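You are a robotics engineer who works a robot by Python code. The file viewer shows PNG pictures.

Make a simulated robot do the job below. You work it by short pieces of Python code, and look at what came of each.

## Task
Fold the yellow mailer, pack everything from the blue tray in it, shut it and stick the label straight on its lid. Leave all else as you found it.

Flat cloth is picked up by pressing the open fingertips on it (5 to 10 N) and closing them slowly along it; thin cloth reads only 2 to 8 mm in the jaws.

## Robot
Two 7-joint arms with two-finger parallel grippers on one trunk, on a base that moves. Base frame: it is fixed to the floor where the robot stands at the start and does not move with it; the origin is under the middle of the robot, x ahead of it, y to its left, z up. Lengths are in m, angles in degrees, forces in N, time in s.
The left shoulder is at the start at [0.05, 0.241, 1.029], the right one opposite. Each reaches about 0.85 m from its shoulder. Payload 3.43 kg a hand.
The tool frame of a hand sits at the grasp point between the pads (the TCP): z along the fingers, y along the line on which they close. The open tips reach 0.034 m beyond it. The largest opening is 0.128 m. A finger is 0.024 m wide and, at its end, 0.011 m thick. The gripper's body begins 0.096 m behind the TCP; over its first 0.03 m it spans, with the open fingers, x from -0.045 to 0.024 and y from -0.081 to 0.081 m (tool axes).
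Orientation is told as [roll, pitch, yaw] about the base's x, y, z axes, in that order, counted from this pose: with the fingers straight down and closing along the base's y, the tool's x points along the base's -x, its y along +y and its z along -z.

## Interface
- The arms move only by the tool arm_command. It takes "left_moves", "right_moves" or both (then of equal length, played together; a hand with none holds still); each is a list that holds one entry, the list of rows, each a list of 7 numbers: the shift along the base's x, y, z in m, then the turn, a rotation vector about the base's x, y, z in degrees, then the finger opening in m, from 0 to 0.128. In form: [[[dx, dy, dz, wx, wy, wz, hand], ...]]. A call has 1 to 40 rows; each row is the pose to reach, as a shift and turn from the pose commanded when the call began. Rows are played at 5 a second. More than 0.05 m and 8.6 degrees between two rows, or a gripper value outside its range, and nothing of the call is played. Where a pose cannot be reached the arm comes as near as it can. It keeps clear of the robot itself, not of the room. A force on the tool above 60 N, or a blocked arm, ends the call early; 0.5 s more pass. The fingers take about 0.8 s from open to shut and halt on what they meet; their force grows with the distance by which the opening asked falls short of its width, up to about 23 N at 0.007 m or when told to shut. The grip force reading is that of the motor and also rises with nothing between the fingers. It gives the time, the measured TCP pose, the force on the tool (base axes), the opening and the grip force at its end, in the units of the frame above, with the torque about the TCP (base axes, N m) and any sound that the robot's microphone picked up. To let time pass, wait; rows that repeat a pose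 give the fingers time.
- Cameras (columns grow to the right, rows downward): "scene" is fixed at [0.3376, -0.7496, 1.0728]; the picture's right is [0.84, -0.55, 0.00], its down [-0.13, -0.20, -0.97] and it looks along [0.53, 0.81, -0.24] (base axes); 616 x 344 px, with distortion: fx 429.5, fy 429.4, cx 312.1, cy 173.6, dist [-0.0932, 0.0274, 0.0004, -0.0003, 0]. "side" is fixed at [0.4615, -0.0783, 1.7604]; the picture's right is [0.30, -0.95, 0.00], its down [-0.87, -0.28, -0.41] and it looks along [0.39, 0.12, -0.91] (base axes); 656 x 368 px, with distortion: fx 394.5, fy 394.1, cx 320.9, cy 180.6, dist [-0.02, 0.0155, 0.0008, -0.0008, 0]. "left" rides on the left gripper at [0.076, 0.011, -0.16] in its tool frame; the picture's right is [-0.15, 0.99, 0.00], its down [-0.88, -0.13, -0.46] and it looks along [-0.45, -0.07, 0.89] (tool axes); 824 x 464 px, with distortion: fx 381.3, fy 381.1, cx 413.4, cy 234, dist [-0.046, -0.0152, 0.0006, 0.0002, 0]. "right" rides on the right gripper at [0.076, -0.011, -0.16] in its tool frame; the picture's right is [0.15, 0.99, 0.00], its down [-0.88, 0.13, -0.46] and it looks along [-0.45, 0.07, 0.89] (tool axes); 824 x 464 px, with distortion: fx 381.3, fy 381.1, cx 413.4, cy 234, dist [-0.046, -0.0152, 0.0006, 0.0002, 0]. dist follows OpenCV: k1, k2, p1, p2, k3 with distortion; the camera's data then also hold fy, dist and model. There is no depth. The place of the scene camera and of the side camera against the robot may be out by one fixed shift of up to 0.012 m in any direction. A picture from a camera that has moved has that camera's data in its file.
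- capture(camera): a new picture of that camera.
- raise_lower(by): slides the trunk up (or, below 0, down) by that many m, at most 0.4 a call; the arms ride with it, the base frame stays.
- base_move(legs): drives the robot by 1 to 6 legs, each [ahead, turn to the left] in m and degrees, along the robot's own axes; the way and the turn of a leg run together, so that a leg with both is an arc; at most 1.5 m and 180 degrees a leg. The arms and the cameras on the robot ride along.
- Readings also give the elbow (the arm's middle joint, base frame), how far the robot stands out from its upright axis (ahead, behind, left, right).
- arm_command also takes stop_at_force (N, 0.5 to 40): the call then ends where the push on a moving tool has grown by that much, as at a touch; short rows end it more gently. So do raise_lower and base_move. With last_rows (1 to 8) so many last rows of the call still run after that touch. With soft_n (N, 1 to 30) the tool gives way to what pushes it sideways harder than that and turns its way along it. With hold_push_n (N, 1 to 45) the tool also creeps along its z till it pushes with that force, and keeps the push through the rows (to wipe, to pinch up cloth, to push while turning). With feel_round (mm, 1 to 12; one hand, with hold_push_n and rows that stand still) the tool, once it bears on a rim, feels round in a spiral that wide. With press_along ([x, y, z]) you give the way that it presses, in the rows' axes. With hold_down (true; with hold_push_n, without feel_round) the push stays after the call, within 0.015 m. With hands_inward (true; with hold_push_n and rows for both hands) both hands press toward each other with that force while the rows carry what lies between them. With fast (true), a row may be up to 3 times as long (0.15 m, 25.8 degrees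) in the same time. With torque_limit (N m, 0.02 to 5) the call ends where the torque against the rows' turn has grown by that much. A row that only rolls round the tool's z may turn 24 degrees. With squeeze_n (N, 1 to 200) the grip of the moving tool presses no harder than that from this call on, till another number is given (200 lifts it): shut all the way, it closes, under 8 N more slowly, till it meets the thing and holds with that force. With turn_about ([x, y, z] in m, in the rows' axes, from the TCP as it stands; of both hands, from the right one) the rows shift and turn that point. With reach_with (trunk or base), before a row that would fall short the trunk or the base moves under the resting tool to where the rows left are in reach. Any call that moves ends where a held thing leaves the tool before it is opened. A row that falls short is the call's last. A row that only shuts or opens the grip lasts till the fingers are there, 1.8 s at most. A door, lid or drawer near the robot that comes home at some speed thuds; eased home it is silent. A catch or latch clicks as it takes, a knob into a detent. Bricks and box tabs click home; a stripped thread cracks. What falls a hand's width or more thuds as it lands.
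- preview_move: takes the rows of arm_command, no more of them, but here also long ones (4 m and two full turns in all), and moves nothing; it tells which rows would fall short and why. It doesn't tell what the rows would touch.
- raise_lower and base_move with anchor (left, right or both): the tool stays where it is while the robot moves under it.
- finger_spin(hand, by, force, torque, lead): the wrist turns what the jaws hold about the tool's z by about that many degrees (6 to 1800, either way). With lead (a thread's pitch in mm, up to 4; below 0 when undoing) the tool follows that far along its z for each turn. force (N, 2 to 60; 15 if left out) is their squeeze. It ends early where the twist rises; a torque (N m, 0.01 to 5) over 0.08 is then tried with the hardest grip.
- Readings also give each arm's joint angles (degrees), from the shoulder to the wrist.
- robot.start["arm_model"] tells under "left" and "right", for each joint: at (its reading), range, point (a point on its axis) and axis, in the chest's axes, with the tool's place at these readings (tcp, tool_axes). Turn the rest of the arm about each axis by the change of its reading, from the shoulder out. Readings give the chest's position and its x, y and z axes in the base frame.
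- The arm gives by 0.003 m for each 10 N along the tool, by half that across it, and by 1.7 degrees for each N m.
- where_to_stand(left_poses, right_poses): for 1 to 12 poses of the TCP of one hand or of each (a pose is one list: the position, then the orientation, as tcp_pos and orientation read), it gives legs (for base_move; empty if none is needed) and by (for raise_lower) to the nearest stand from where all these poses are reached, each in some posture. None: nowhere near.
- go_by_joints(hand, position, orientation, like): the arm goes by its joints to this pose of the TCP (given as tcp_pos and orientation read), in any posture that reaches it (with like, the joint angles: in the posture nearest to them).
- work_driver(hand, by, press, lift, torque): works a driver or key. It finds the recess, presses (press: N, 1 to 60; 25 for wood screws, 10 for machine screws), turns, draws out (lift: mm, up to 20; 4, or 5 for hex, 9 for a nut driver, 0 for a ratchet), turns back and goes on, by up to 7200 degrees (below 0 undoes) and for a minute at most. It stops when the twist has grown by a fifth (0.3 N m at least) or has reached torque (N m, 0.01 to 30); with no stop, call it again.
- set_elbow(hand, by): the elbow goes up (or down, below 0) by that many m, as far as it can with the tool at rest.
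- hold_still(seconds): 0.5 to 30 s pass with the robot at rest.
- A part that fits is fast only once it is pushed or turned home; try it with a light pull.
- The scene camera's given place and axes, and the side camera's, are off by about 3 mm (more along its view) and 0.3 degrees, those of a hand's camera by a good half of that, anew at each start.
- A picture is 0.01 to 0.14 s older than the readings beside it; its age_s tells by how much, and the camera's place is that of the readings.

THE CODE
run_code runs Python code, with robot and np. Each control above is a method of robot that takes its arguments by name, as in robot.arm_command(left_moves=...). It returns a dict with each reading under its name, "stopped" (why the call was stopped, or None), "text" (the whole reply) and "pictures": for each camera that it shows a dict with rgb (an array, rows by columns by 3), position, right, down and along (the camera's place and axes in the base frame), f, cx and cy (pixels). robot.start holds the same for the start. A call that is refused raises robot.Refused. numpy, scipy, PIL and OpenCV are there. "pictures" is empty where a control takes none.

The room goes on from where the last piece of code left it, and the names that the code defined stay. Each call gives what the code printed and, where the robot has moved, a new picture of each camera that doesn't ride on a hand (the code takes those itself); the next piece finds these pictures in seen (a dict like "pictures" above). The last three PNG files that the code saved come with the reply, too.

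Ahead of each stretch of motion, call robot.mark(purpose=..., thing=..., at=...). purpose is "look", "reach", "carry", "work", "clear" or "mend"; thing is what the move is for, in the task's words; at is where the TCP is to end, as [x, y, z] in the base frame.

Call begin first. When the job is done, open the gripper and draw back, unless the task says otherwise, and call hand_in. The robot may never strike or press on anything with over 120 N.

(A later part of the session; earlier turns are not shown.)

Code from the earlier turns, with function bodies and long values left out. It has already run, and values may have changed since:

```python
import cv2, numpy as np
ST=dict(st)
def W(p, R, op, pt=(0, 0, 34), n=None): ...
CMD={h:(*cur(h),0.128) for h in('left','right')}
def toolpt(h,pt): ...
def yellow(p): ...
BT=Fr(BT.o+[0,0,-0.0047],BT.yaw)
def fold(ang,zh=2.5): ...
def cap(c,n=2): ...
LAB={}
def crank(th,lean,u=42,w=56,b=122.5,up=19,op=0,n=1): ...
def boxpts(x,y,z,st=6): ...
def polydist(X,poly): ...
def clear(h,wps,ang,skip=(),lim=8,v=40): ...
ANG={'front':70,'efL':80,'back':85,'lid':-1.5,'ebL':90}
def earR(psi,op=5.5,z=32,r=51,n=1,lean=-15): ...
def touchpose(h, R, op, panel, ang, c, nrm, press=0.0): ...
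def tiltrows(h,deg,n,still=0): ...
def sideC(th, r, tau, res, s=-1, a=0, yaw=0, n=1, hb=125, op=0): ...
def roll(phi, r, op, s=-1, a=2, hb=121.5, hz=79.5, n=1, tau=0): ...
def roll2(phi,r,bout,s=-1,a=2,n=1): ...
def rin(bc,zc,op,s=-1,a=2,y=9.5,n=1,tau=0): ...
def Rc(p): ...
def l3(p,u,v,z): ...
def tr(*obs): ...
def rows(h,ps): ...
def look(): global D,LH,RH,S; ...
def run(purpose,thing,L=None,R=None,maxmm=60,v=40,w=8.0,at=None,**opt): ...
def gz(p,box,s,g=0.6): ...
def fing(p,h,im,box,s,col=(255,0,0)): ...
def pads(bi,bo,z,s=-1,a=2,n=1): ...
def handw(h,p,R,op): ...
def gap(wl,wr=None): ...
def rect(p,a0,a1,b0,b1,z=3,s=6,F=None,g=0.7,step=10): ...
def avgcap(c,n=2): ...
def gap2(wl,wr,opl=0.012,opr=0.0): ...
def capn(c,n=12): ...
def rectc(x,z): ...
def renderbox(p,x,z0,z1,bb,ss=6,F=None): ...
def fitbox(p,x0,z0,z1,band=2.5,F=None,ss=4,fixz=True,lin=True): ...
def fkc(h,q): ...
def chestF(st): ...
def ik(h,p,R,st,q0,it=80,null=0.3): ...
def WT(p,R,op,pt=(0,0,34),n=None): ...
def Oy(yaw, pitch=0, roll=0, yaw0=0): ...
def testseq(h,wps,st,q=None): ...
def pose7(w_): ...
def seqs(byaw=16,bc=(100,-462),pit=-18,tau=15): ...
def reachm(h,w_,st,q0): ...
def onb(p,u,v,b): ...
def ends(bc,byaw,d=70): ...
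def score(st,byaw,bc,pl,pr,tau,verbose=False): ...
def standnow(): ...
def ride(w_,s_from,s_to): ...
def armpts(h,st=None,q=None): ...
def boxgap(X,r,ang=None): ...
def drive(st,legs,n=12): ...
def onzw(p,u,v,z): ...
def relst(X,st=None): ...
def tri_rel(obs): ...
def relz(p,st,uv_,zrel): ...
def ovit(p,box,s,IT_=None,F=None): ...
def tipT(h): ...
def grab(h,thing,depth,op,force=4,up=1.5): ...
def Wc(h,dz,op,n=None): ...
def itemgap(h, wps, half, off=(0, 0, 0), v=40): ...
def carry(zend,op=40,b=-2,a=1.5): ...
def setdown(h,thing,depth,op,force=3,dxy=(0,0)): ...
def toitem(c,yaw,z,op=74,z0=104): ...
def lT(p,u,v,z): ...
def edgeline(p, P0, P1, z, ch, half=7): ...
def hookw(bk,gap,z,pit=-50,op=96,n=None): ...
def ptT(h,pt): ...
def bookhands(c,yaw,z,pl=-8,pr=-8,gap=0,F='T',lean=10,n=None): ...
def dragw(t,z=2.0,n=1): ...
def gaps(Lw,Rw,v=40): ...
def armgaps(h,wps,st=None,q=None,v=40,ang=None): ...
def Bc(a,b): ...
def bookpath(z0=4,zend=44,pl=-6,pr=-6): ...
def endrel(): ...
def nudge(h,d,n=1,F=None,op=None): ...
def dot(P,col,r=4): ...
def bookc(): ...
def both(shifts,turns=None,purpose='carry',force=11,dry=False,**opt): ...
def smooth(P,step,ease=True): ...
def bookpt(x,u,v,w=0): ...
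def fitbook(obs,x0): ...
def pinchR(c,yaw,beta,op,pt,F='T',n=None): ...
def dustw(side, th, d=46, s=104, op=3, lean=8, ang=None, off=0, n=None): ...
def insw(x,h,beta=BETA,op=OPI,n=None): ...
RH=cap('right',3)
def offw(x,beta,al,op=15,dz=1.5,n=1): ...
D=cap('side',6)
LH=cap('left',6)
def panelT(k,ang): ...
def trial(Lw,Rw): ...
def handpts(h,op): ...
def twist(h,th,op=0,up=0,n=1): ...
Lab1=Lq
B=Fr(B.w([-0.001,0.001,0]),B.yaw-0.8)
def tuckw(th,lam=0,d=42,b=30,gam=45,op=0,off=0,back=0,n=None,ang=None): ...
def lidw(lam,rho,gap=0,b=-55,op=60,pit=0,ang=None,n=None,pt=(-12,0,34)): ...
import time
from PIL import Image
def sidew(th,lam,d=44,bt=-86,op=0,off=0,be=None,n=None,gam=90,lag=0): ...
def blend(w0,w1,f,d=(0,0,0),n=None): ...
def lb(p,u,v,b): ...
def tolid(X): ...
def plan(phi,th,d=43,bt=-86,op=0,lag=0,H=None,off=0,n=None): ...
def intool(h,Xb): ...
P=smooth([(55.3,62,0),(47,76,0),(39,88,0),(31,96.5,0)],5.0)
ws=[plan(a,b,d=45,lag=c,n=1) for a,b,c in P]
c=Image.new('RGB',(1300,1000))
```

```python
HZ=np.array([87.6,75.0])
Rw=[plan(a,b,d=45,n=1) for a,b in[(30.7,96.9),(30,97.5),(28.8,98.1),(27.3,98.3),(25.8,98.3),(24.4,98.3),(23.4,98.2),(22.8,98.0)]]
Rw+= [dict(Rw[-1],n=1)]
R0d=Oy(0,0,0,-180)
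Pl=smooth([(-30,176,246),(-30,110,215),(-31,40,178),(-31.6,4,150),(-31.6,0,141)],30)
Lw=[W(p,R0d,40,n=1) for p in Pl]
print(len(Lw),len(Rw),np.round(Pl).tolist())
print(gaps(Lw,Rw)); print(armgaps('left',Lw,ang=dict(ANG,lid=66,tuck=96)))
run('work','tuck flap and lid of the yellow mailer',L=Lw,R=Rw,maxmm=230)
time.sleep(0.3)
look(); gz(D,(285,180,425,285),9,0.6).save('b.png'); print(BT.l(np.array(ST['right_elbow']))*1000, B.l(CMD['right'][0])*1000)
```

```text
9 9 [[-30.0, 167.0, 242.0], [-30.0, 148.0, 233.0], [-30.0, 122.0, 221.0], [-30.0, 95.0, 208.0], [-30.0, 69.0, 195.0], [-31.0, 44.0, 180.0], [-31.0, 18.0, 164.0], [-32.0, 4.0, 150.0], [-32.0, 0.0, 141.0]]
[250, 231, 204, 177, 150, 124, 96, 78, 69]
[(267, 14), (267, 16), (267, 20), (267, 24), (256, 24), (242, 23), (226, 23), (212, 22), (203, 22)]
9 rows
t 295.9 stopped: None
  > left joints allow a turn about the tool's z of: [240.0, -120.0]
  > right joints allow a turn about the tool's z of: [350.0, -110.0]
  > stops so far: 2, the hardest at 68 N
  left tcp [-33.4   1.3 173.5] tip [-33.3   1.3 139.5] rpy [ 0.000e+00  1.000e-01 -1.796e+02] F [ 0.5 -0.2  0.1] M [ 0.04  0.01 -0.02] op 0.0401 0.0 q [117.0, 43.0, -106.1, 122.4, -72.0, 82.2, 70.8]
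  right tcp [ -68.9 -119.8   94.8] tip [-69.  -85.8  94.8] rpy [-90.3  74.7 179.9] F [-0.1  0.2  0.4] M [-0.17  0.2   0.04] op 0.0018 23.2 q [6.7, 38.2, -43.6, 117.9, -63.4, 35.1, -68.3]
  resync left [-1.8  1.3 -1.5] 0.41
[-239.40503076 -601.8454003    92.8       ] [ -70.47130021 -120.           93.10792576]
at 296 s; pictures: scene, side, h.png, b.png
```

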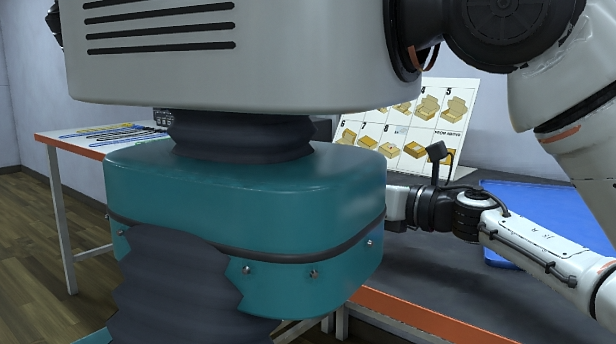

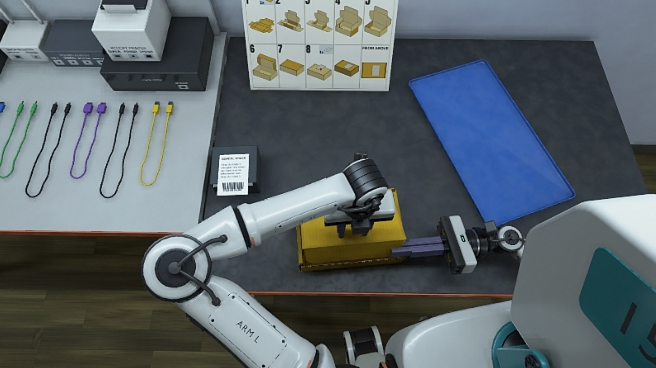

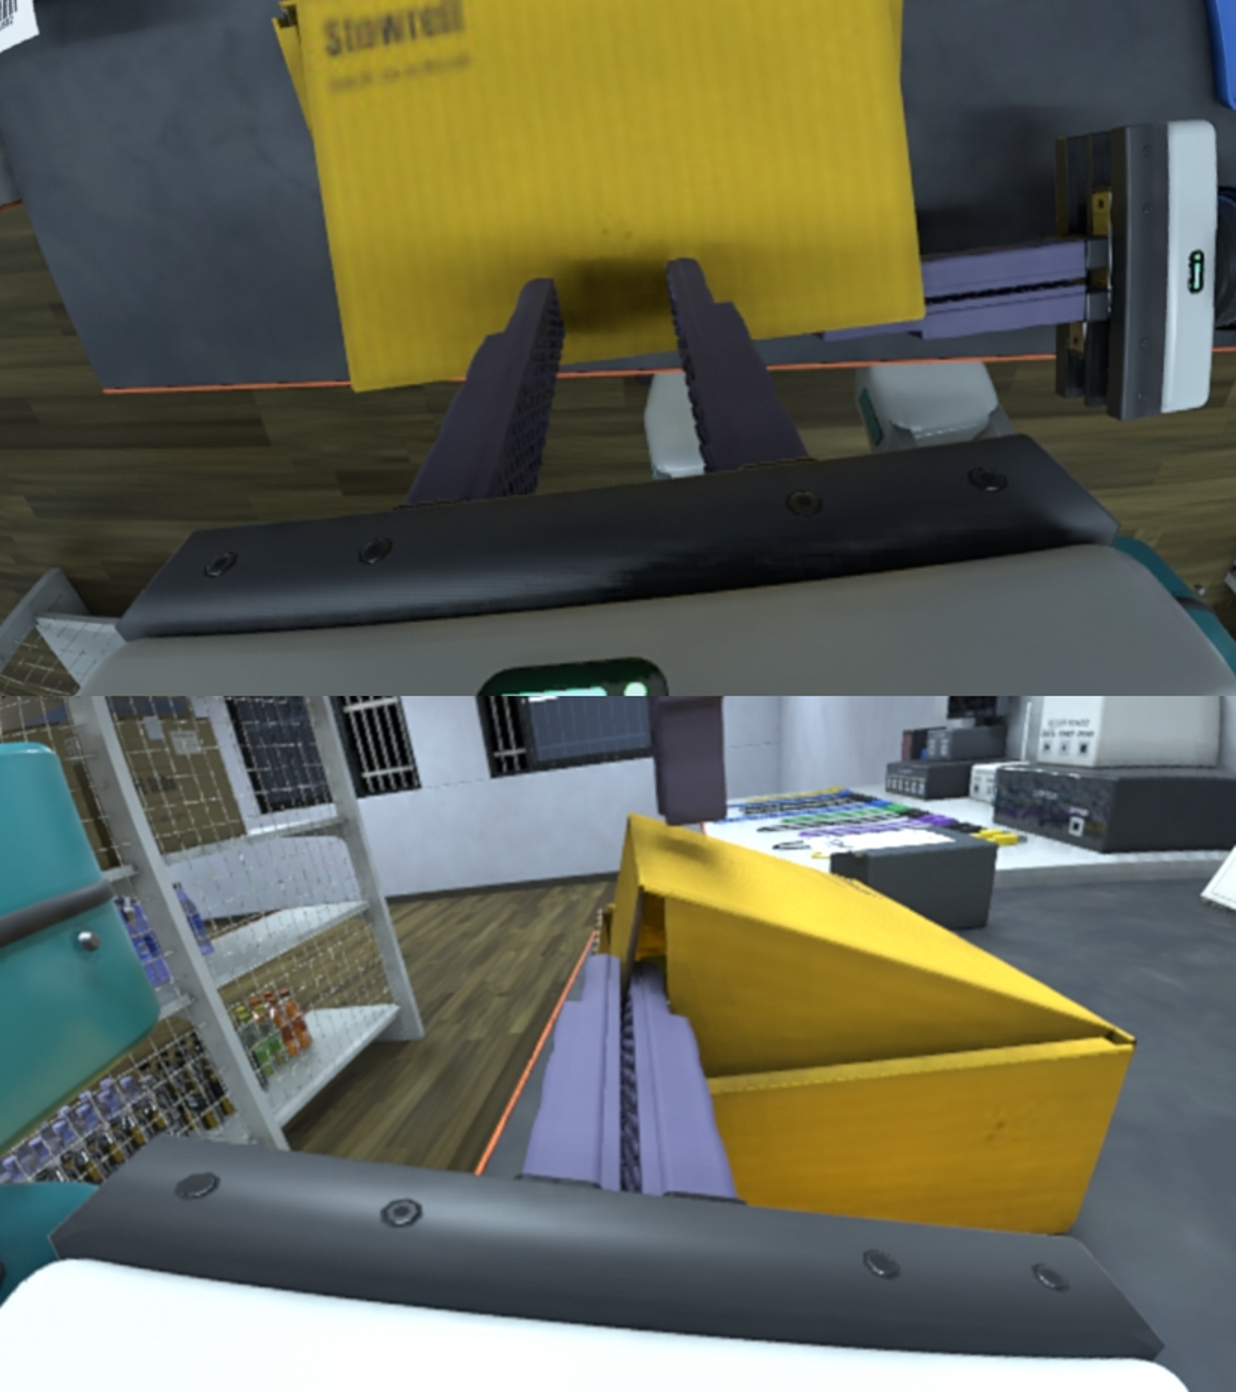

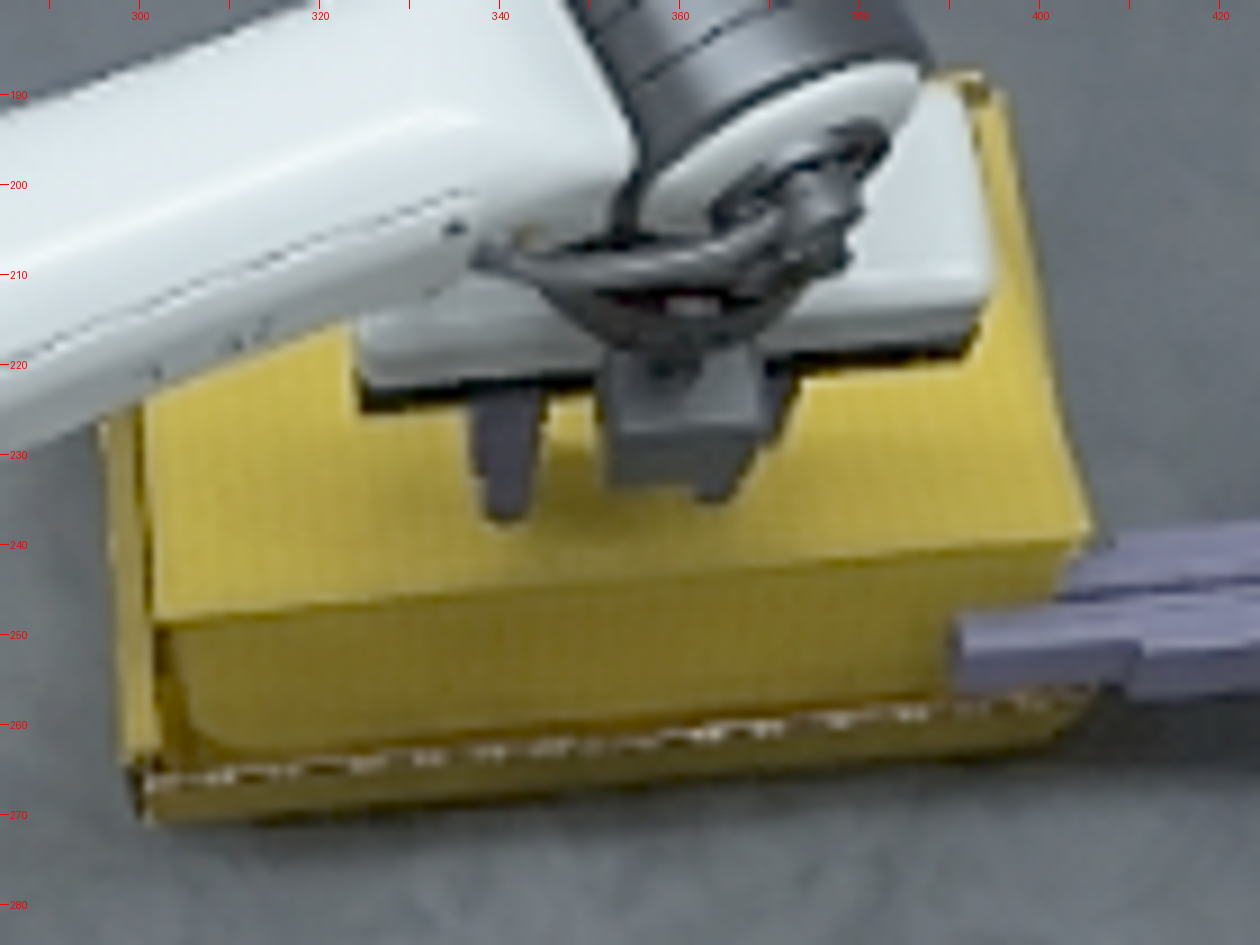

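```python
run('reach','lid of the yellow mailer',L=[nudge('left',(0,0,-7.5),4,F=B)],R=[nudge('right',(0,0,-2.5),2,F=B),nudge('right',(0,0,-2.5),2,F=B)],at='left',stop_at_force=1.5)
RH=cap('right'); gz(RH,(380,40,520,220),6,0.8).save('a.png')
```

```text
4 rows
t 297.0 stopped: stopped in row 3 (right hand): the force on the tool changed by as much as was asked; the commanded pose now lies on the row's line, as far along as the tool got
  > left joints allow a turn about the tool's z of: [240.0, -120.0]
  > right joints allow a turn about the tool's z of: [350.0, -110.0]
  > stops so far: 2, the hardest at 68 N
  > stopped in row 3 (right hand): the force on the tool changed by as much as was asked; the commanded pose now lies on the row's line, as far along as the tool got
  left tcp [-32.1   0.6 169.2] tip [-32.    0.6 135.2] rpy [ 1.000e-01  1.000e-01 -1.797e+02] F [ 0.2 -0.1 -0.6] M [-0.01  0.01  0.01] op 0.0401 0.0 q [116.5, 43.0, -106.3, 122.5, -72.6, 81.8, 70.9]
  right tcp [ -70.7 -119.    91. ] tip [-70.8 -85.   91. ] rpy [-90.3  74.7 179.9] F [-0.2 -0.1 -0.2] M [-0.04  0.14  0.01] op 0.0018 22.2 q [6.3, 38.0, -43.5, 117.4, -63.3, 35.3, -69.0]
at 297 s; pictures: scene, side, a.png
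```

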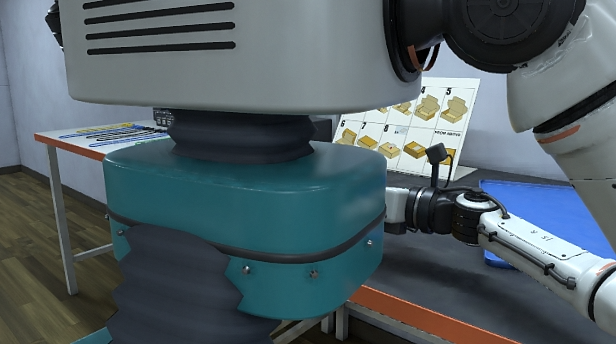

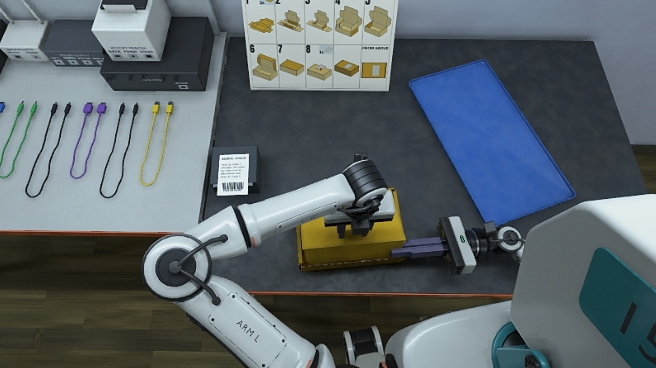

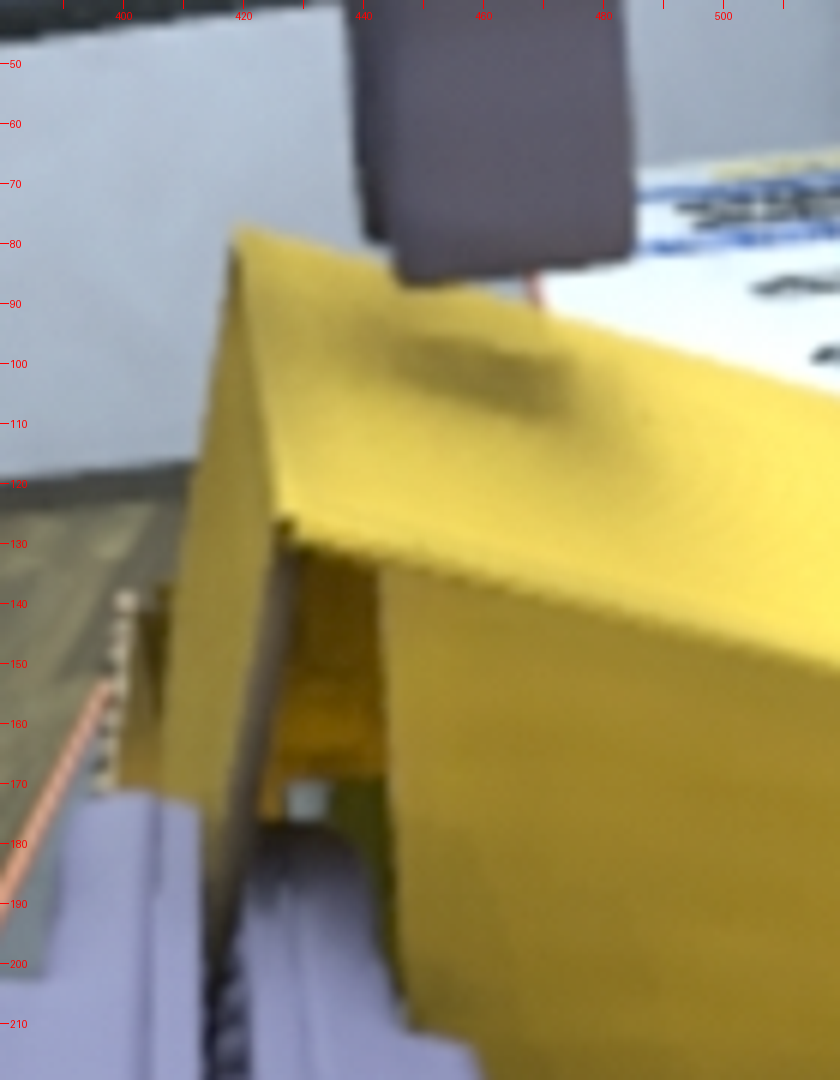

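```python
print('left finger corner seen',lb(RH,445,87,-31), 'lid top at crease',lb(RH,425.5,124,-117))
run('reach','lid of the yellow mailer',L=[nudge('left',(0,0,-13),7,F=B)],stop_at_force=1.8)
RH=cap('right'); gz(RH,(380,40,520,220),6,0.8).save('a.png')
```

```text
left finger corner seen [-44.1 -31.  141.4] lid top at crease [ -58.8 -117.   137.2]
7 rows
t 298.8 stopped: stopped in row 6 (left hand): the force on the tool changed by as much as was asked; the commanded pose now lies on the row's line, as far along as the tool got
  > left joints allow a turn about the tool's z of: [240.0, -120.0]
  > stops so far: 2, the hardest at 68 N
  > stopped in row 6 (left hand): the force on the tool changed by as much as was asked; the commanded pose now lies on the row's line, as far along as the tool got
  left tcp [-33.2  -0.4 162.1] tip [-33.2  -0.5 128.1] rpy [ 1.000e-01  1.000e-01 -1.797e+02] F [ 0.3 -0.8  0.2] M [-0.01  0.02  0.02] op 0.0401 0.1 q [115.6, 42.8, -106.8, 122.8, -73.8, 81.0, 71.4]
  right tcp [ -70.9 -119.    90.9] tip [-71.  -85.   90.9] rpy [-90.3  74.5 179.9] F [-0.4 -0.3 -1.3] M [-0.03  0.14  0.01] op 0.0018 23.7 q [6.3, 38.0, -43.6, 117.4, -63.2, 35.3, -68.9]
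at 299 s; pictures: scene, side, a.png
```

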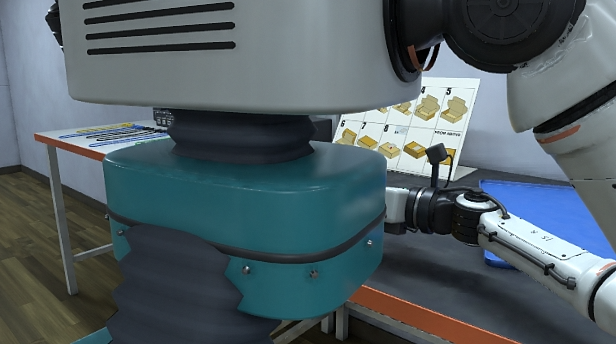

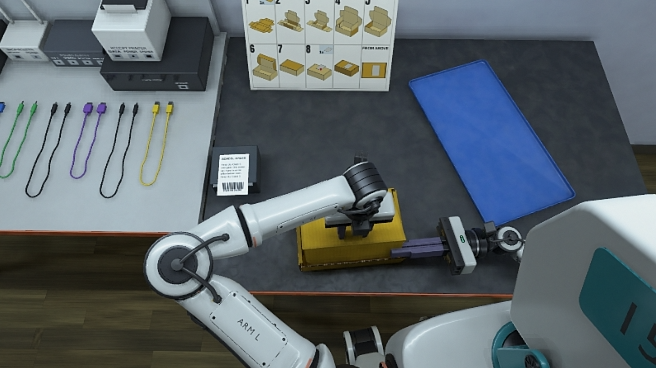

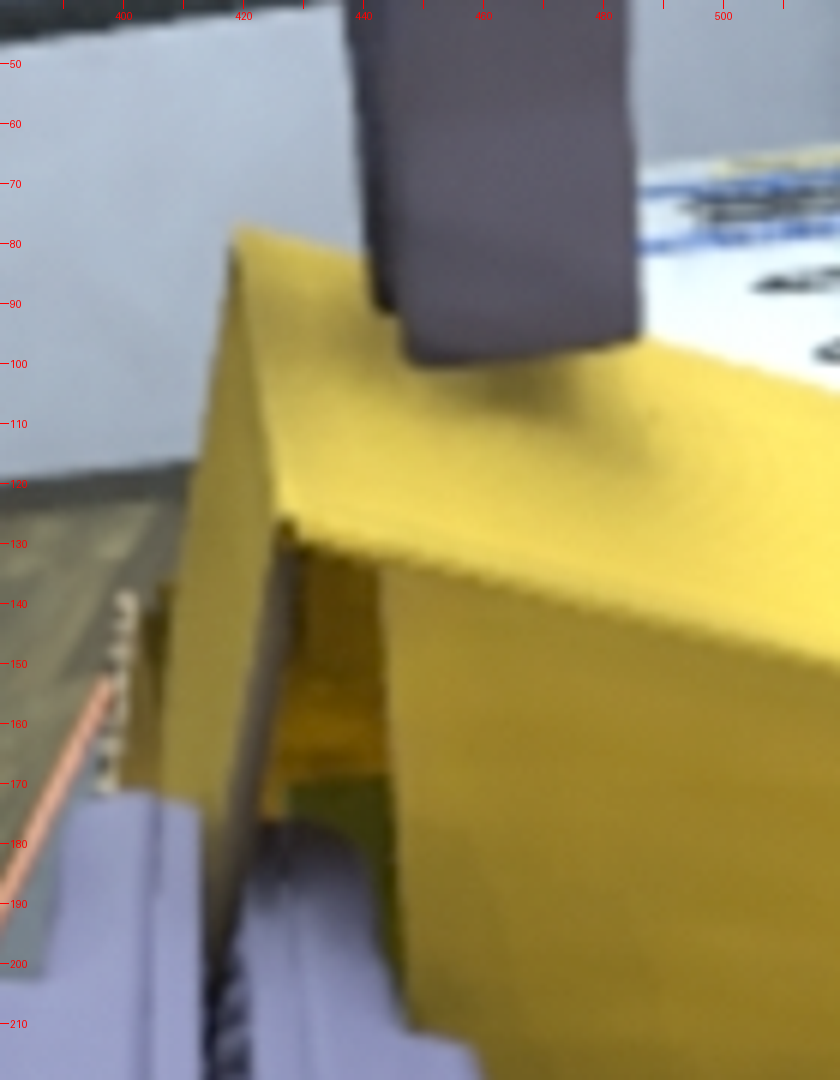

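```python
eo=np.array([-0.965,0,0.263])
Rw=[nudge('right',eo*2.0+[0,0,0.5],1,F=B,op=6),nudge('right',eo*4.2+[0,0,0.8],2,F=B,op=10),nudge('right',eo*4.2+[0,-12,1],1,F=B,op=10),nudge('right',eo*4.2+[0,-36,1.5],1,F=B,op=10),nudge('right',eo*4.2+[0,-58,4],1,F=B,op=10),nudge('right',eo*4.2+[0,-68,8],1,F=B,op=10)]
run('clear','tuck flap of the yellow mailer',R=Rw,maxmm=80)
time.sleep(0.3); look(); gz(RH,(340,20,720,330),3,0.8).save('a.png'); gz(D,(285,180,425,285),9,0.6).save('b.png')
```

```text
7 rows
t 300.6 stopped: None
  > right joints allow a turn about the tool's z of: [340.0, -110.0]
  > stops so far: 2, the hardest at 68 N
  left tcp [-33.1  -0.4 162.4] tip [-33.1  -0.5 128.4] rpy [ 1.000e-01  1.000e-01 -1.797e+02] F [0.  0.  1.7] M [ 0.05 -0.01  0.02] op 0.0397 0.0 q [115.6, 42.8, -106.8, 122.8, -73.8, 81.0, 71.3]
  right tcp [ -73.6 -188.2  102.2] tip [ -73.7 -154.2  102.1] rpy [ -89.5   75.  -179.4] F [0.1 0.6 0.3] M [-0.01 -0.01  0.03] op 0.0101 0.0 q [-2.5, 47.3, -31.7, 121.0, -52.3, 42.1, -76.0]
  resync right [ 1.1 -1.2  2.1] 0.37
at 301 s; pictures: scene, side, h.png, a.png, b.png
```

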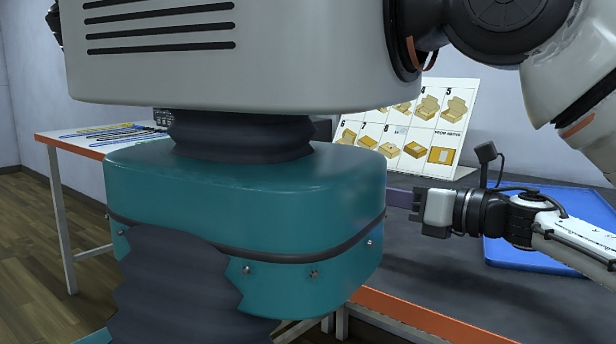

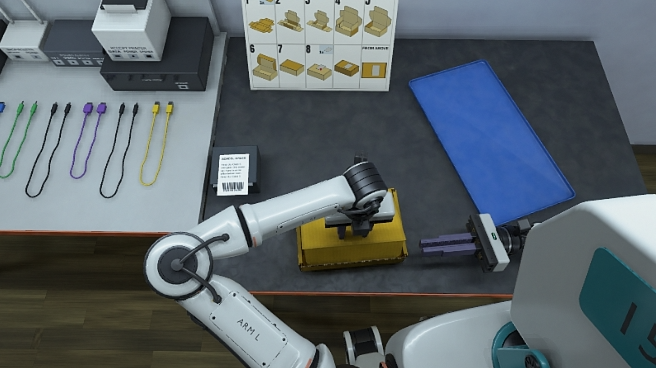

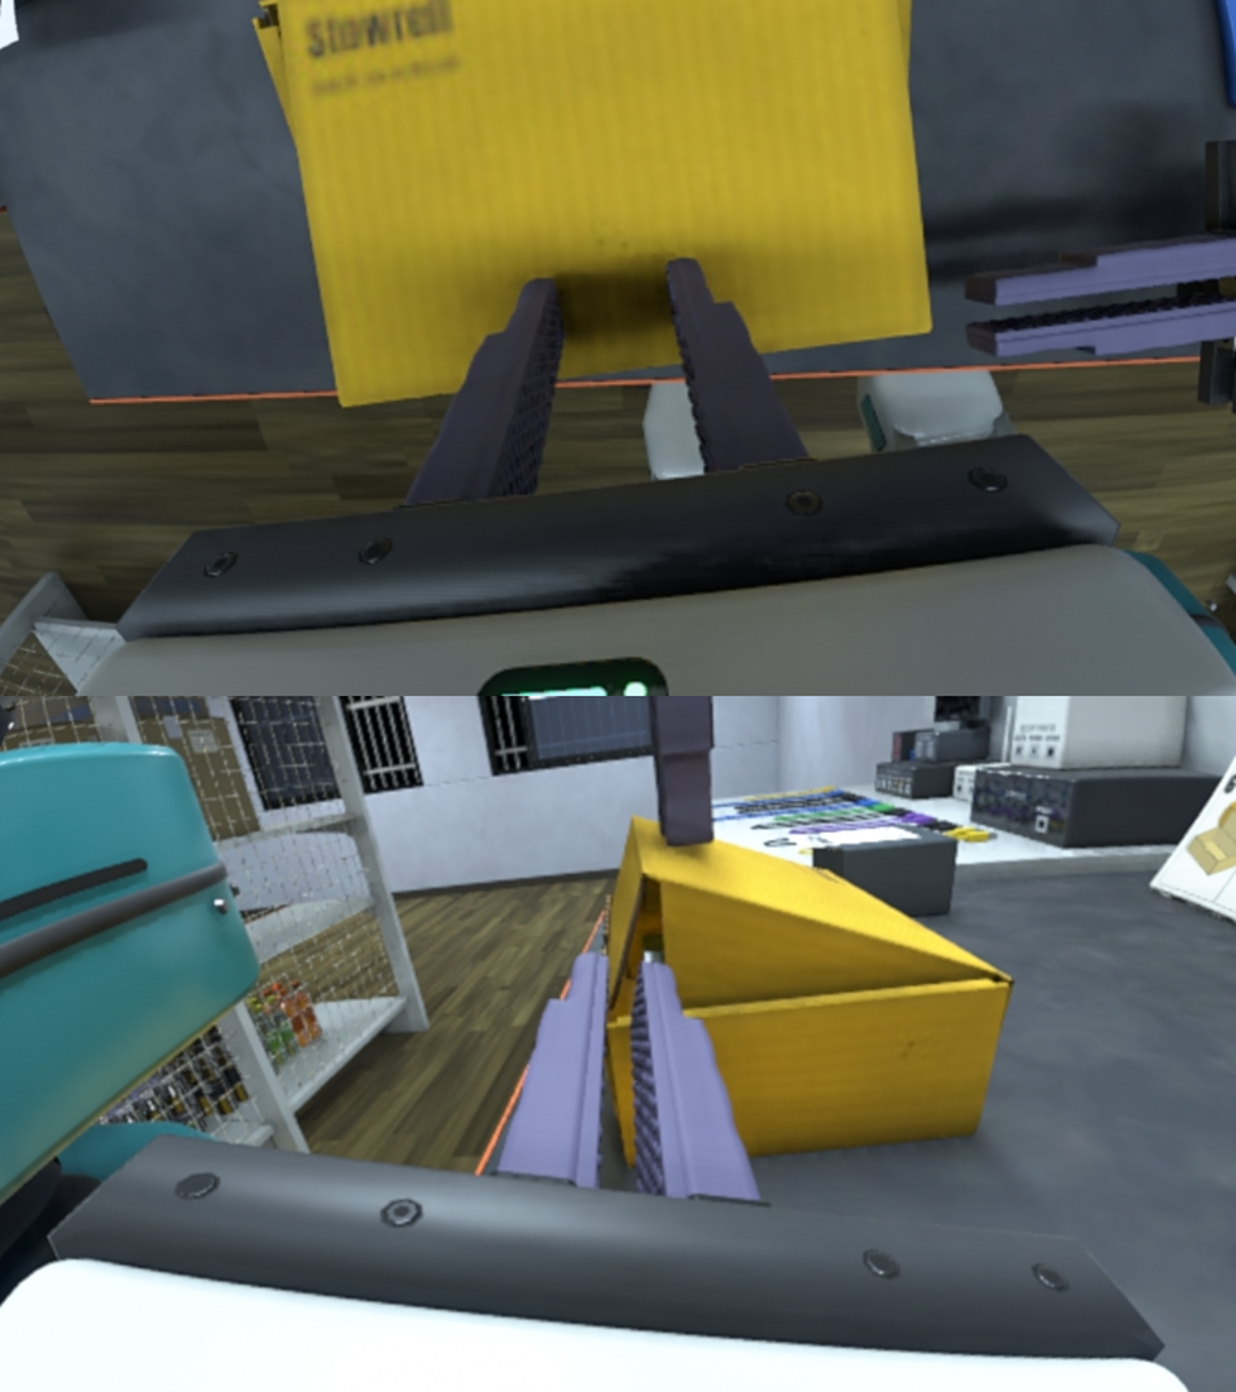

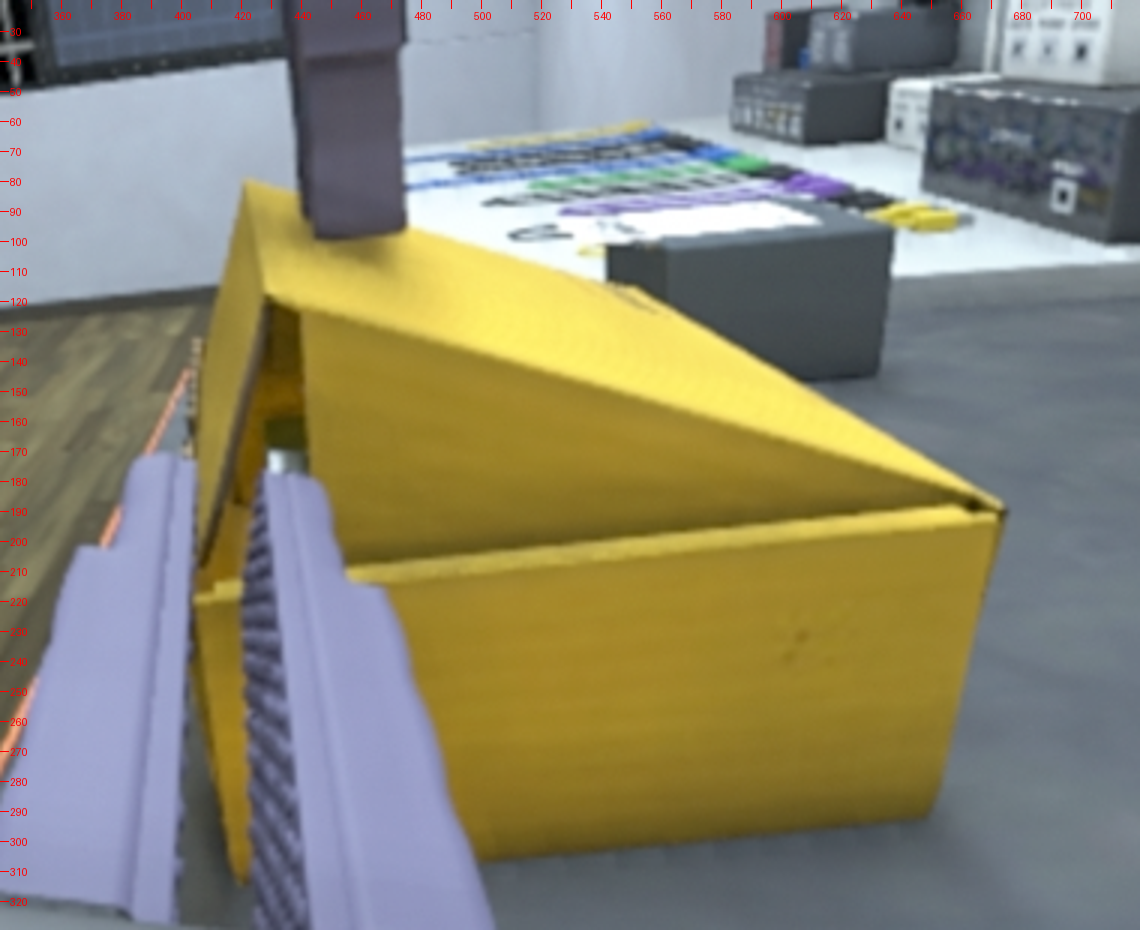

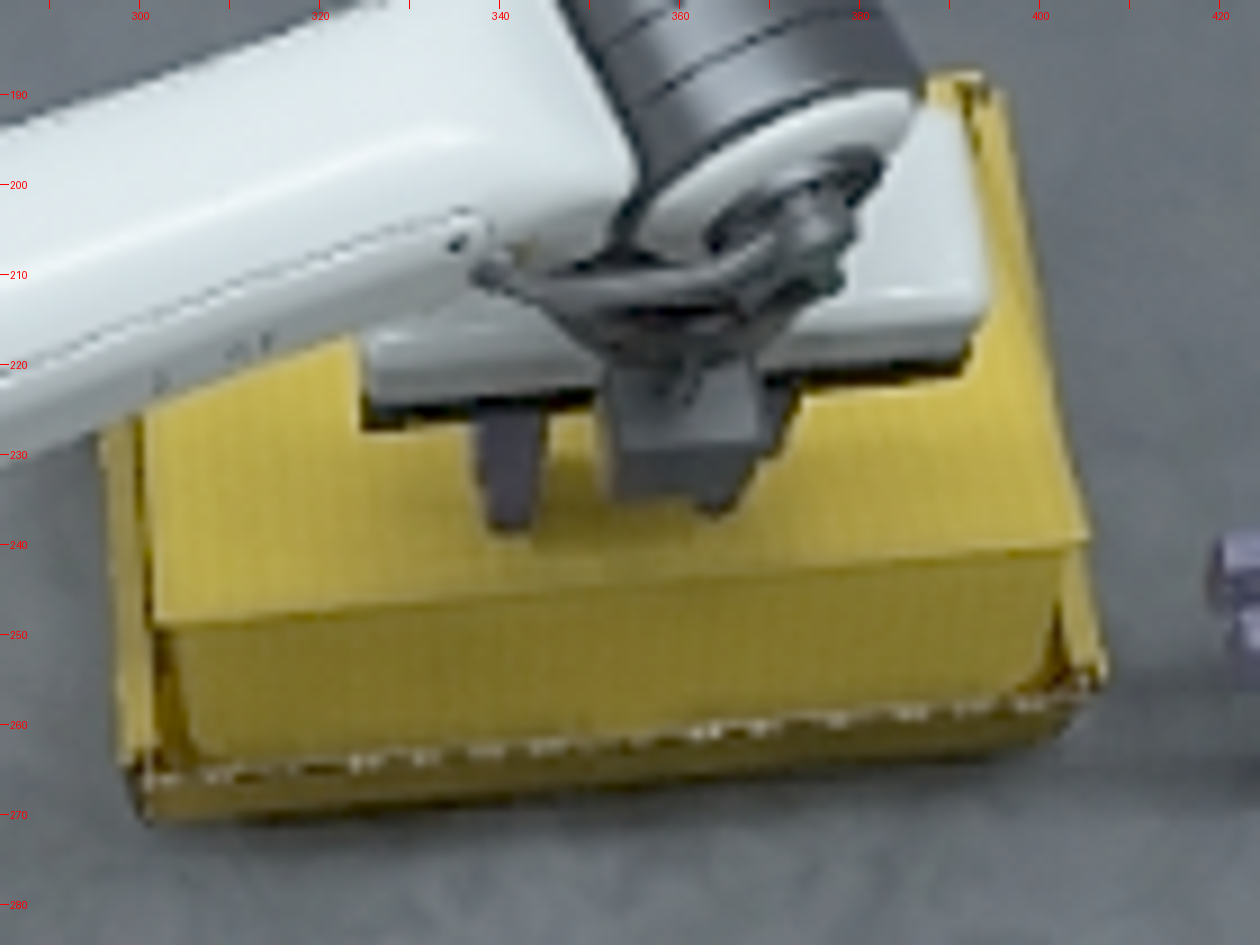

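```python
Hl=np.array([91,74.0]); e=np.array([-45.1,128.4])-Hl; rho=np.hypot(*e); f0=np.degrees(np.arctan2(e[1],-e[0]))
print(rho,f0)
Lw=[W((Hl[0]-rho*np.cos(np.radians(f)),-0.5,Hl[1]+rho*np.sin(np.radians(f))),R0d,40,pt=(-12,0,34),n=1) for f in [20,17,14,11,8,5.5,3.5,2,0.8,-0.2,-1,-1.8,-2.6]]
run('work','lid of the yellow mailer',L=Lw,maxmm=80,stop_at_force=8)
time.sleep(0.3); look(); gz(RH,(340,20,720,330),3,0.8).save('a.png'); gz(D,(285,180,425,285),9,0.6).save('b.png')
```

```text
146.56933512846402 21.786891361865095
13 rows
t 304.3 stopped: stopped in row 13 (left hand): the force on the tool changed by as much as was asked; the commanded pose now lies on the row's line, as far along as the tool got
  > left joints allow a turn about the tool's z of: [240.0, -110.0]
  > stops so far: 2, the hardest at 68 N
  > stopped in row 13 (left hand): the force on the tool changed by as much as was asked; the commanded pose now lies on the row's line, as far along as the tool got
  left tcp [-4.280e+01  1.000e-01  1.049e+02] tip [-42.7   0.1  70.9] rpy [-1.000e-01  1.000e-01  1.798e+02] F [-0.9  0.4 -0.2] M [ 0.02  0.01 -0.01] op 0.0401 0.0 q [109.4, 42.7, -110.8, 126.1, -82.8, 75.8, 74.8]
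  right tcp [ -73.5 -187.7  102.3] tip [ -73.6 -153.7  102.3] rpy [ -89.8   74.9 -179.6] F [0.5 0.8 0.4] M [0.   0.01 0.  ] op 0.0101 0.1 q [-2.4, 47.2, -31.7, 120.9, -52.3, 42.1, -76.0]
at 304 s; pictures: scene, side, h.png, a.png, b.png
```

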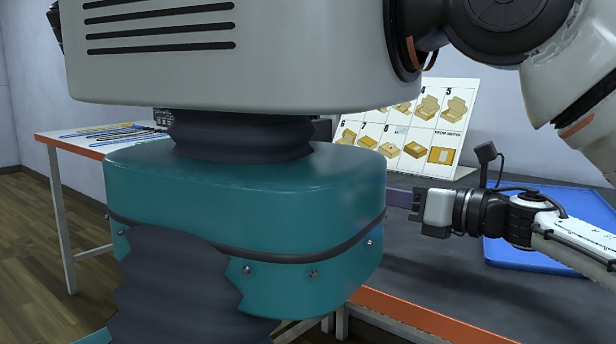

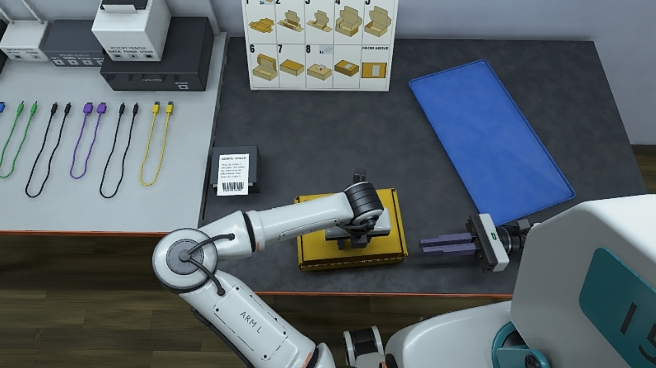

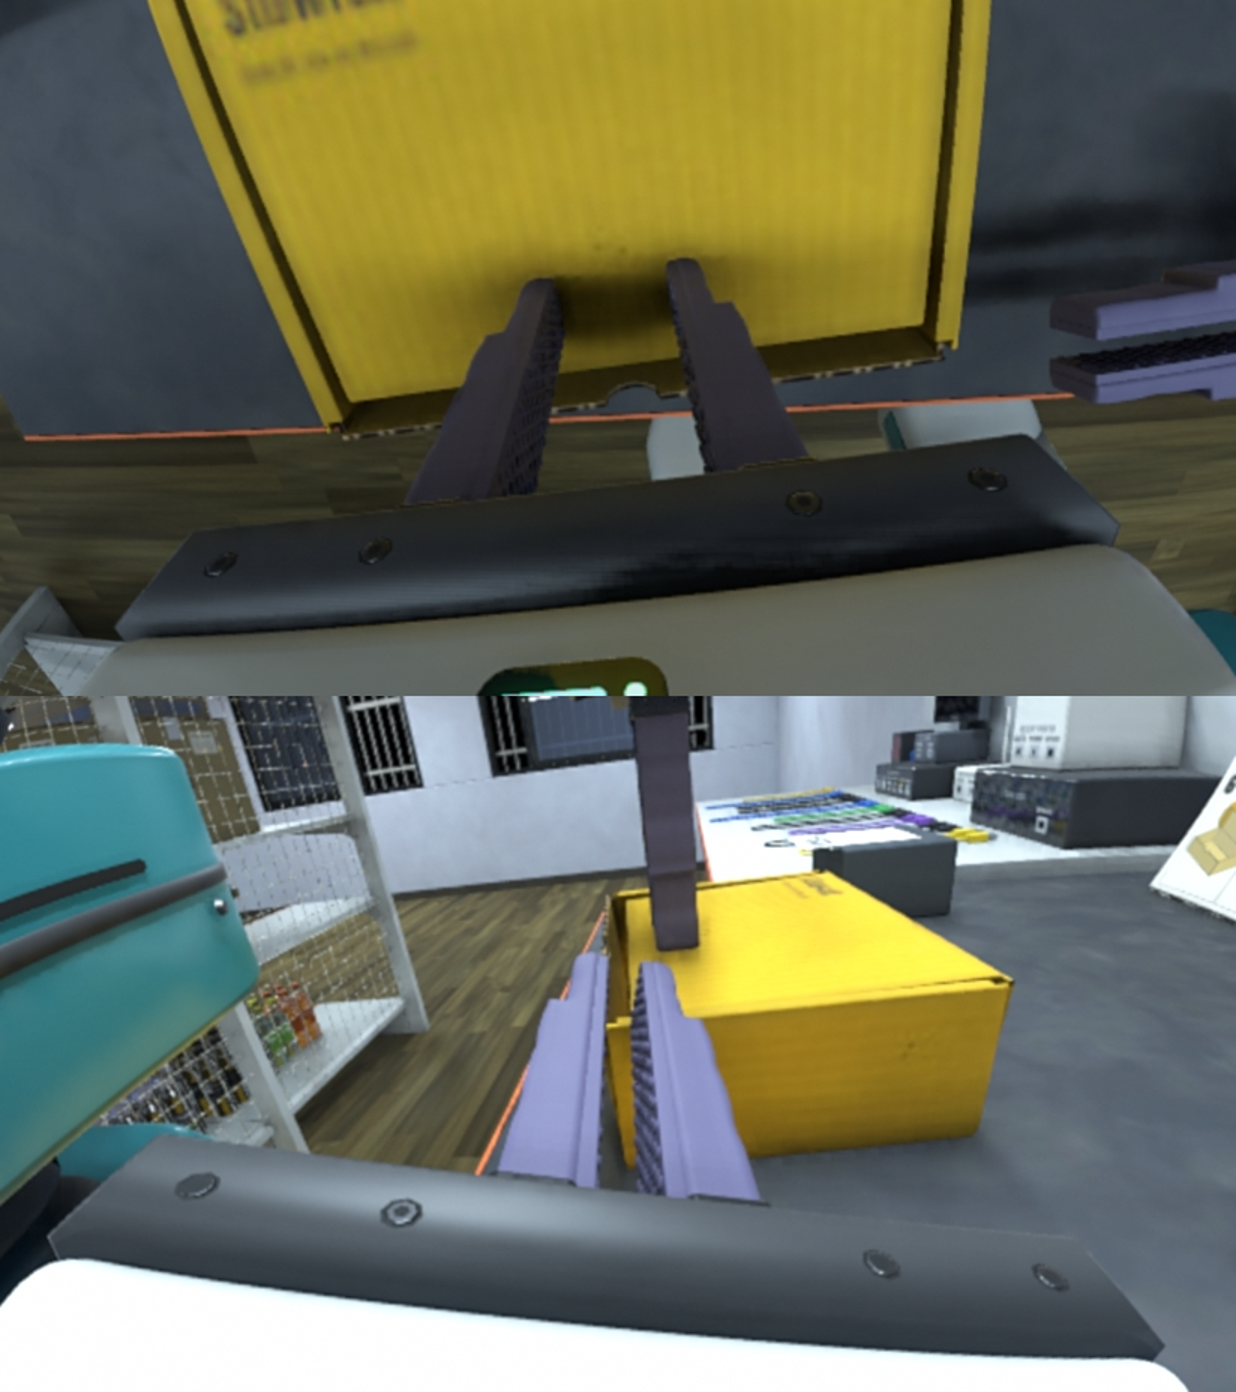

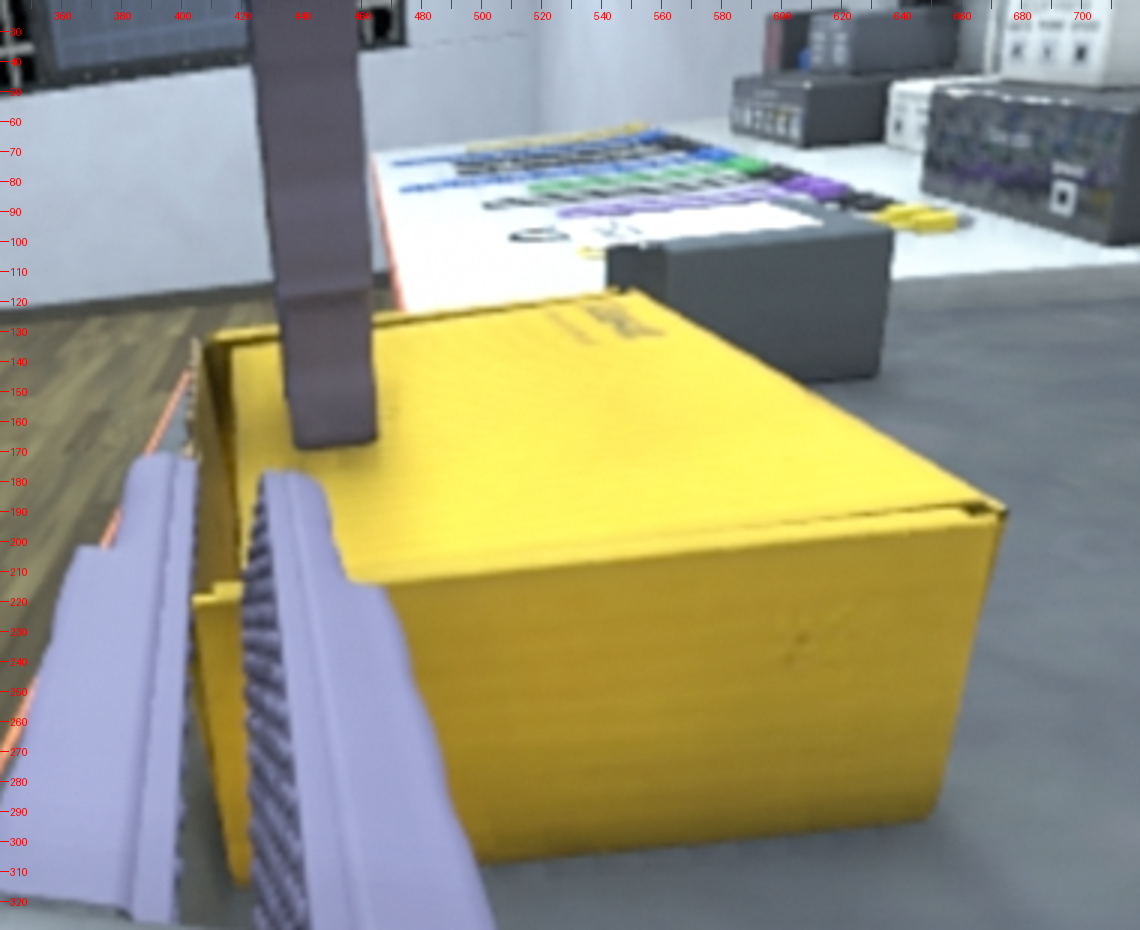

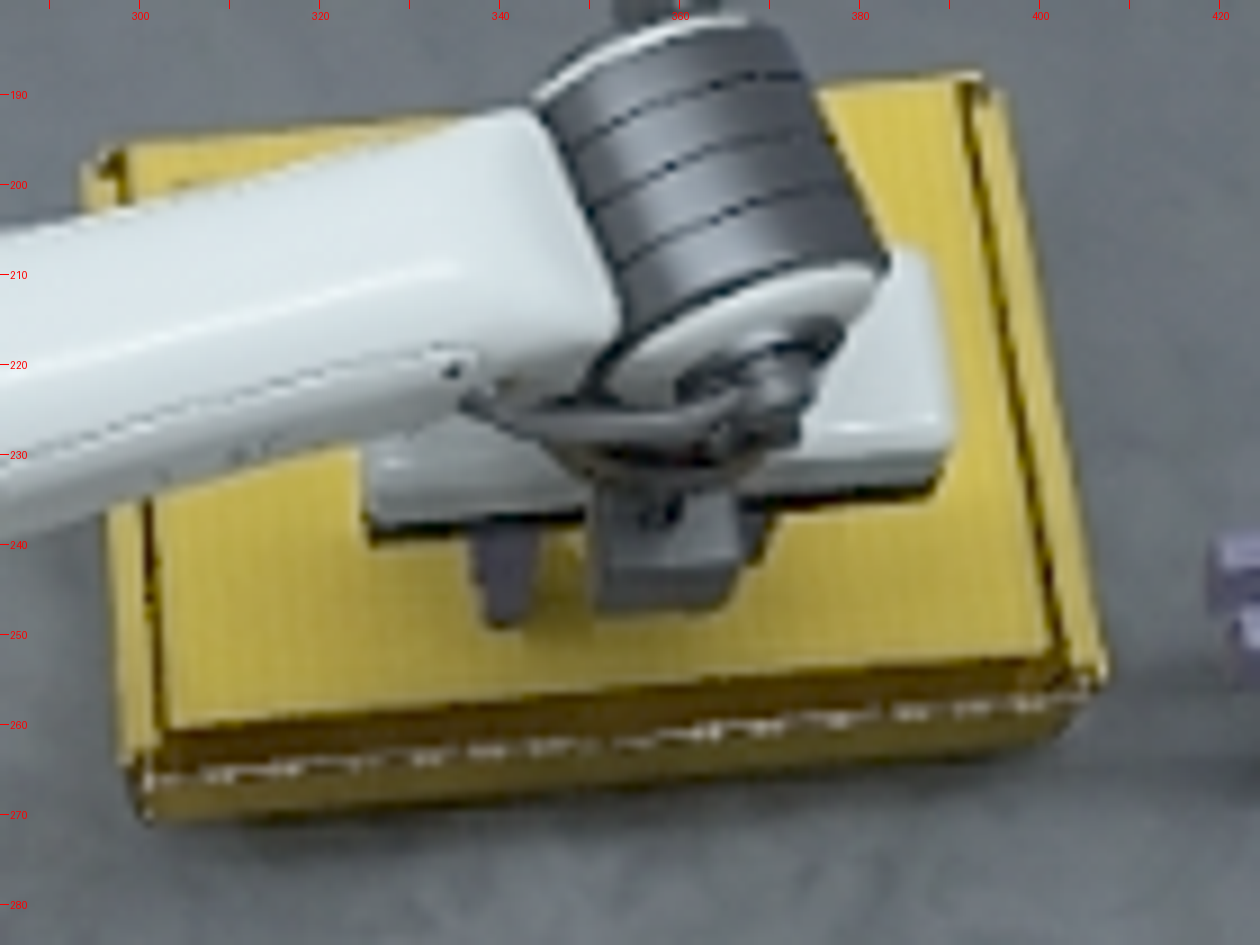

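```python
gz(D,(200,135,270,205),14,0.8).save('a.png')
Image.fromarray(Lab1['rgb']).resize((1236,696)).save('b.png')
print(LAB, [ (B.l(np.array(x))*1000).round(1) for x in (LAB.values() if isinstance(LAB,dict) else LAB)])
print(B.l(Lab1['position'])*1000)
gz(D,(240,0,400,95),8,1.0).save('c.png')
```

```text
{'FR': array([0.76195297, 0.20480625, 0.85834754]), 'FL': array([0.73553466, 0.27716465, 0.85843554]), 'RR': array([0.86465041, 0.24329181, 0.86210344]), 'RL': array([0.84907043, 0.32208939, 0.84673513])} [array([102.3, 239.3,  76.5]), array([105.5, 316.3,  76.6]), array([211.9, 235.8,  80.3]), array([227.6, 314.6,  64.9])]
[139.84087905  98.86097076 374.95839703]
at 304 s; pictures: a.png, b.png, c.png
```

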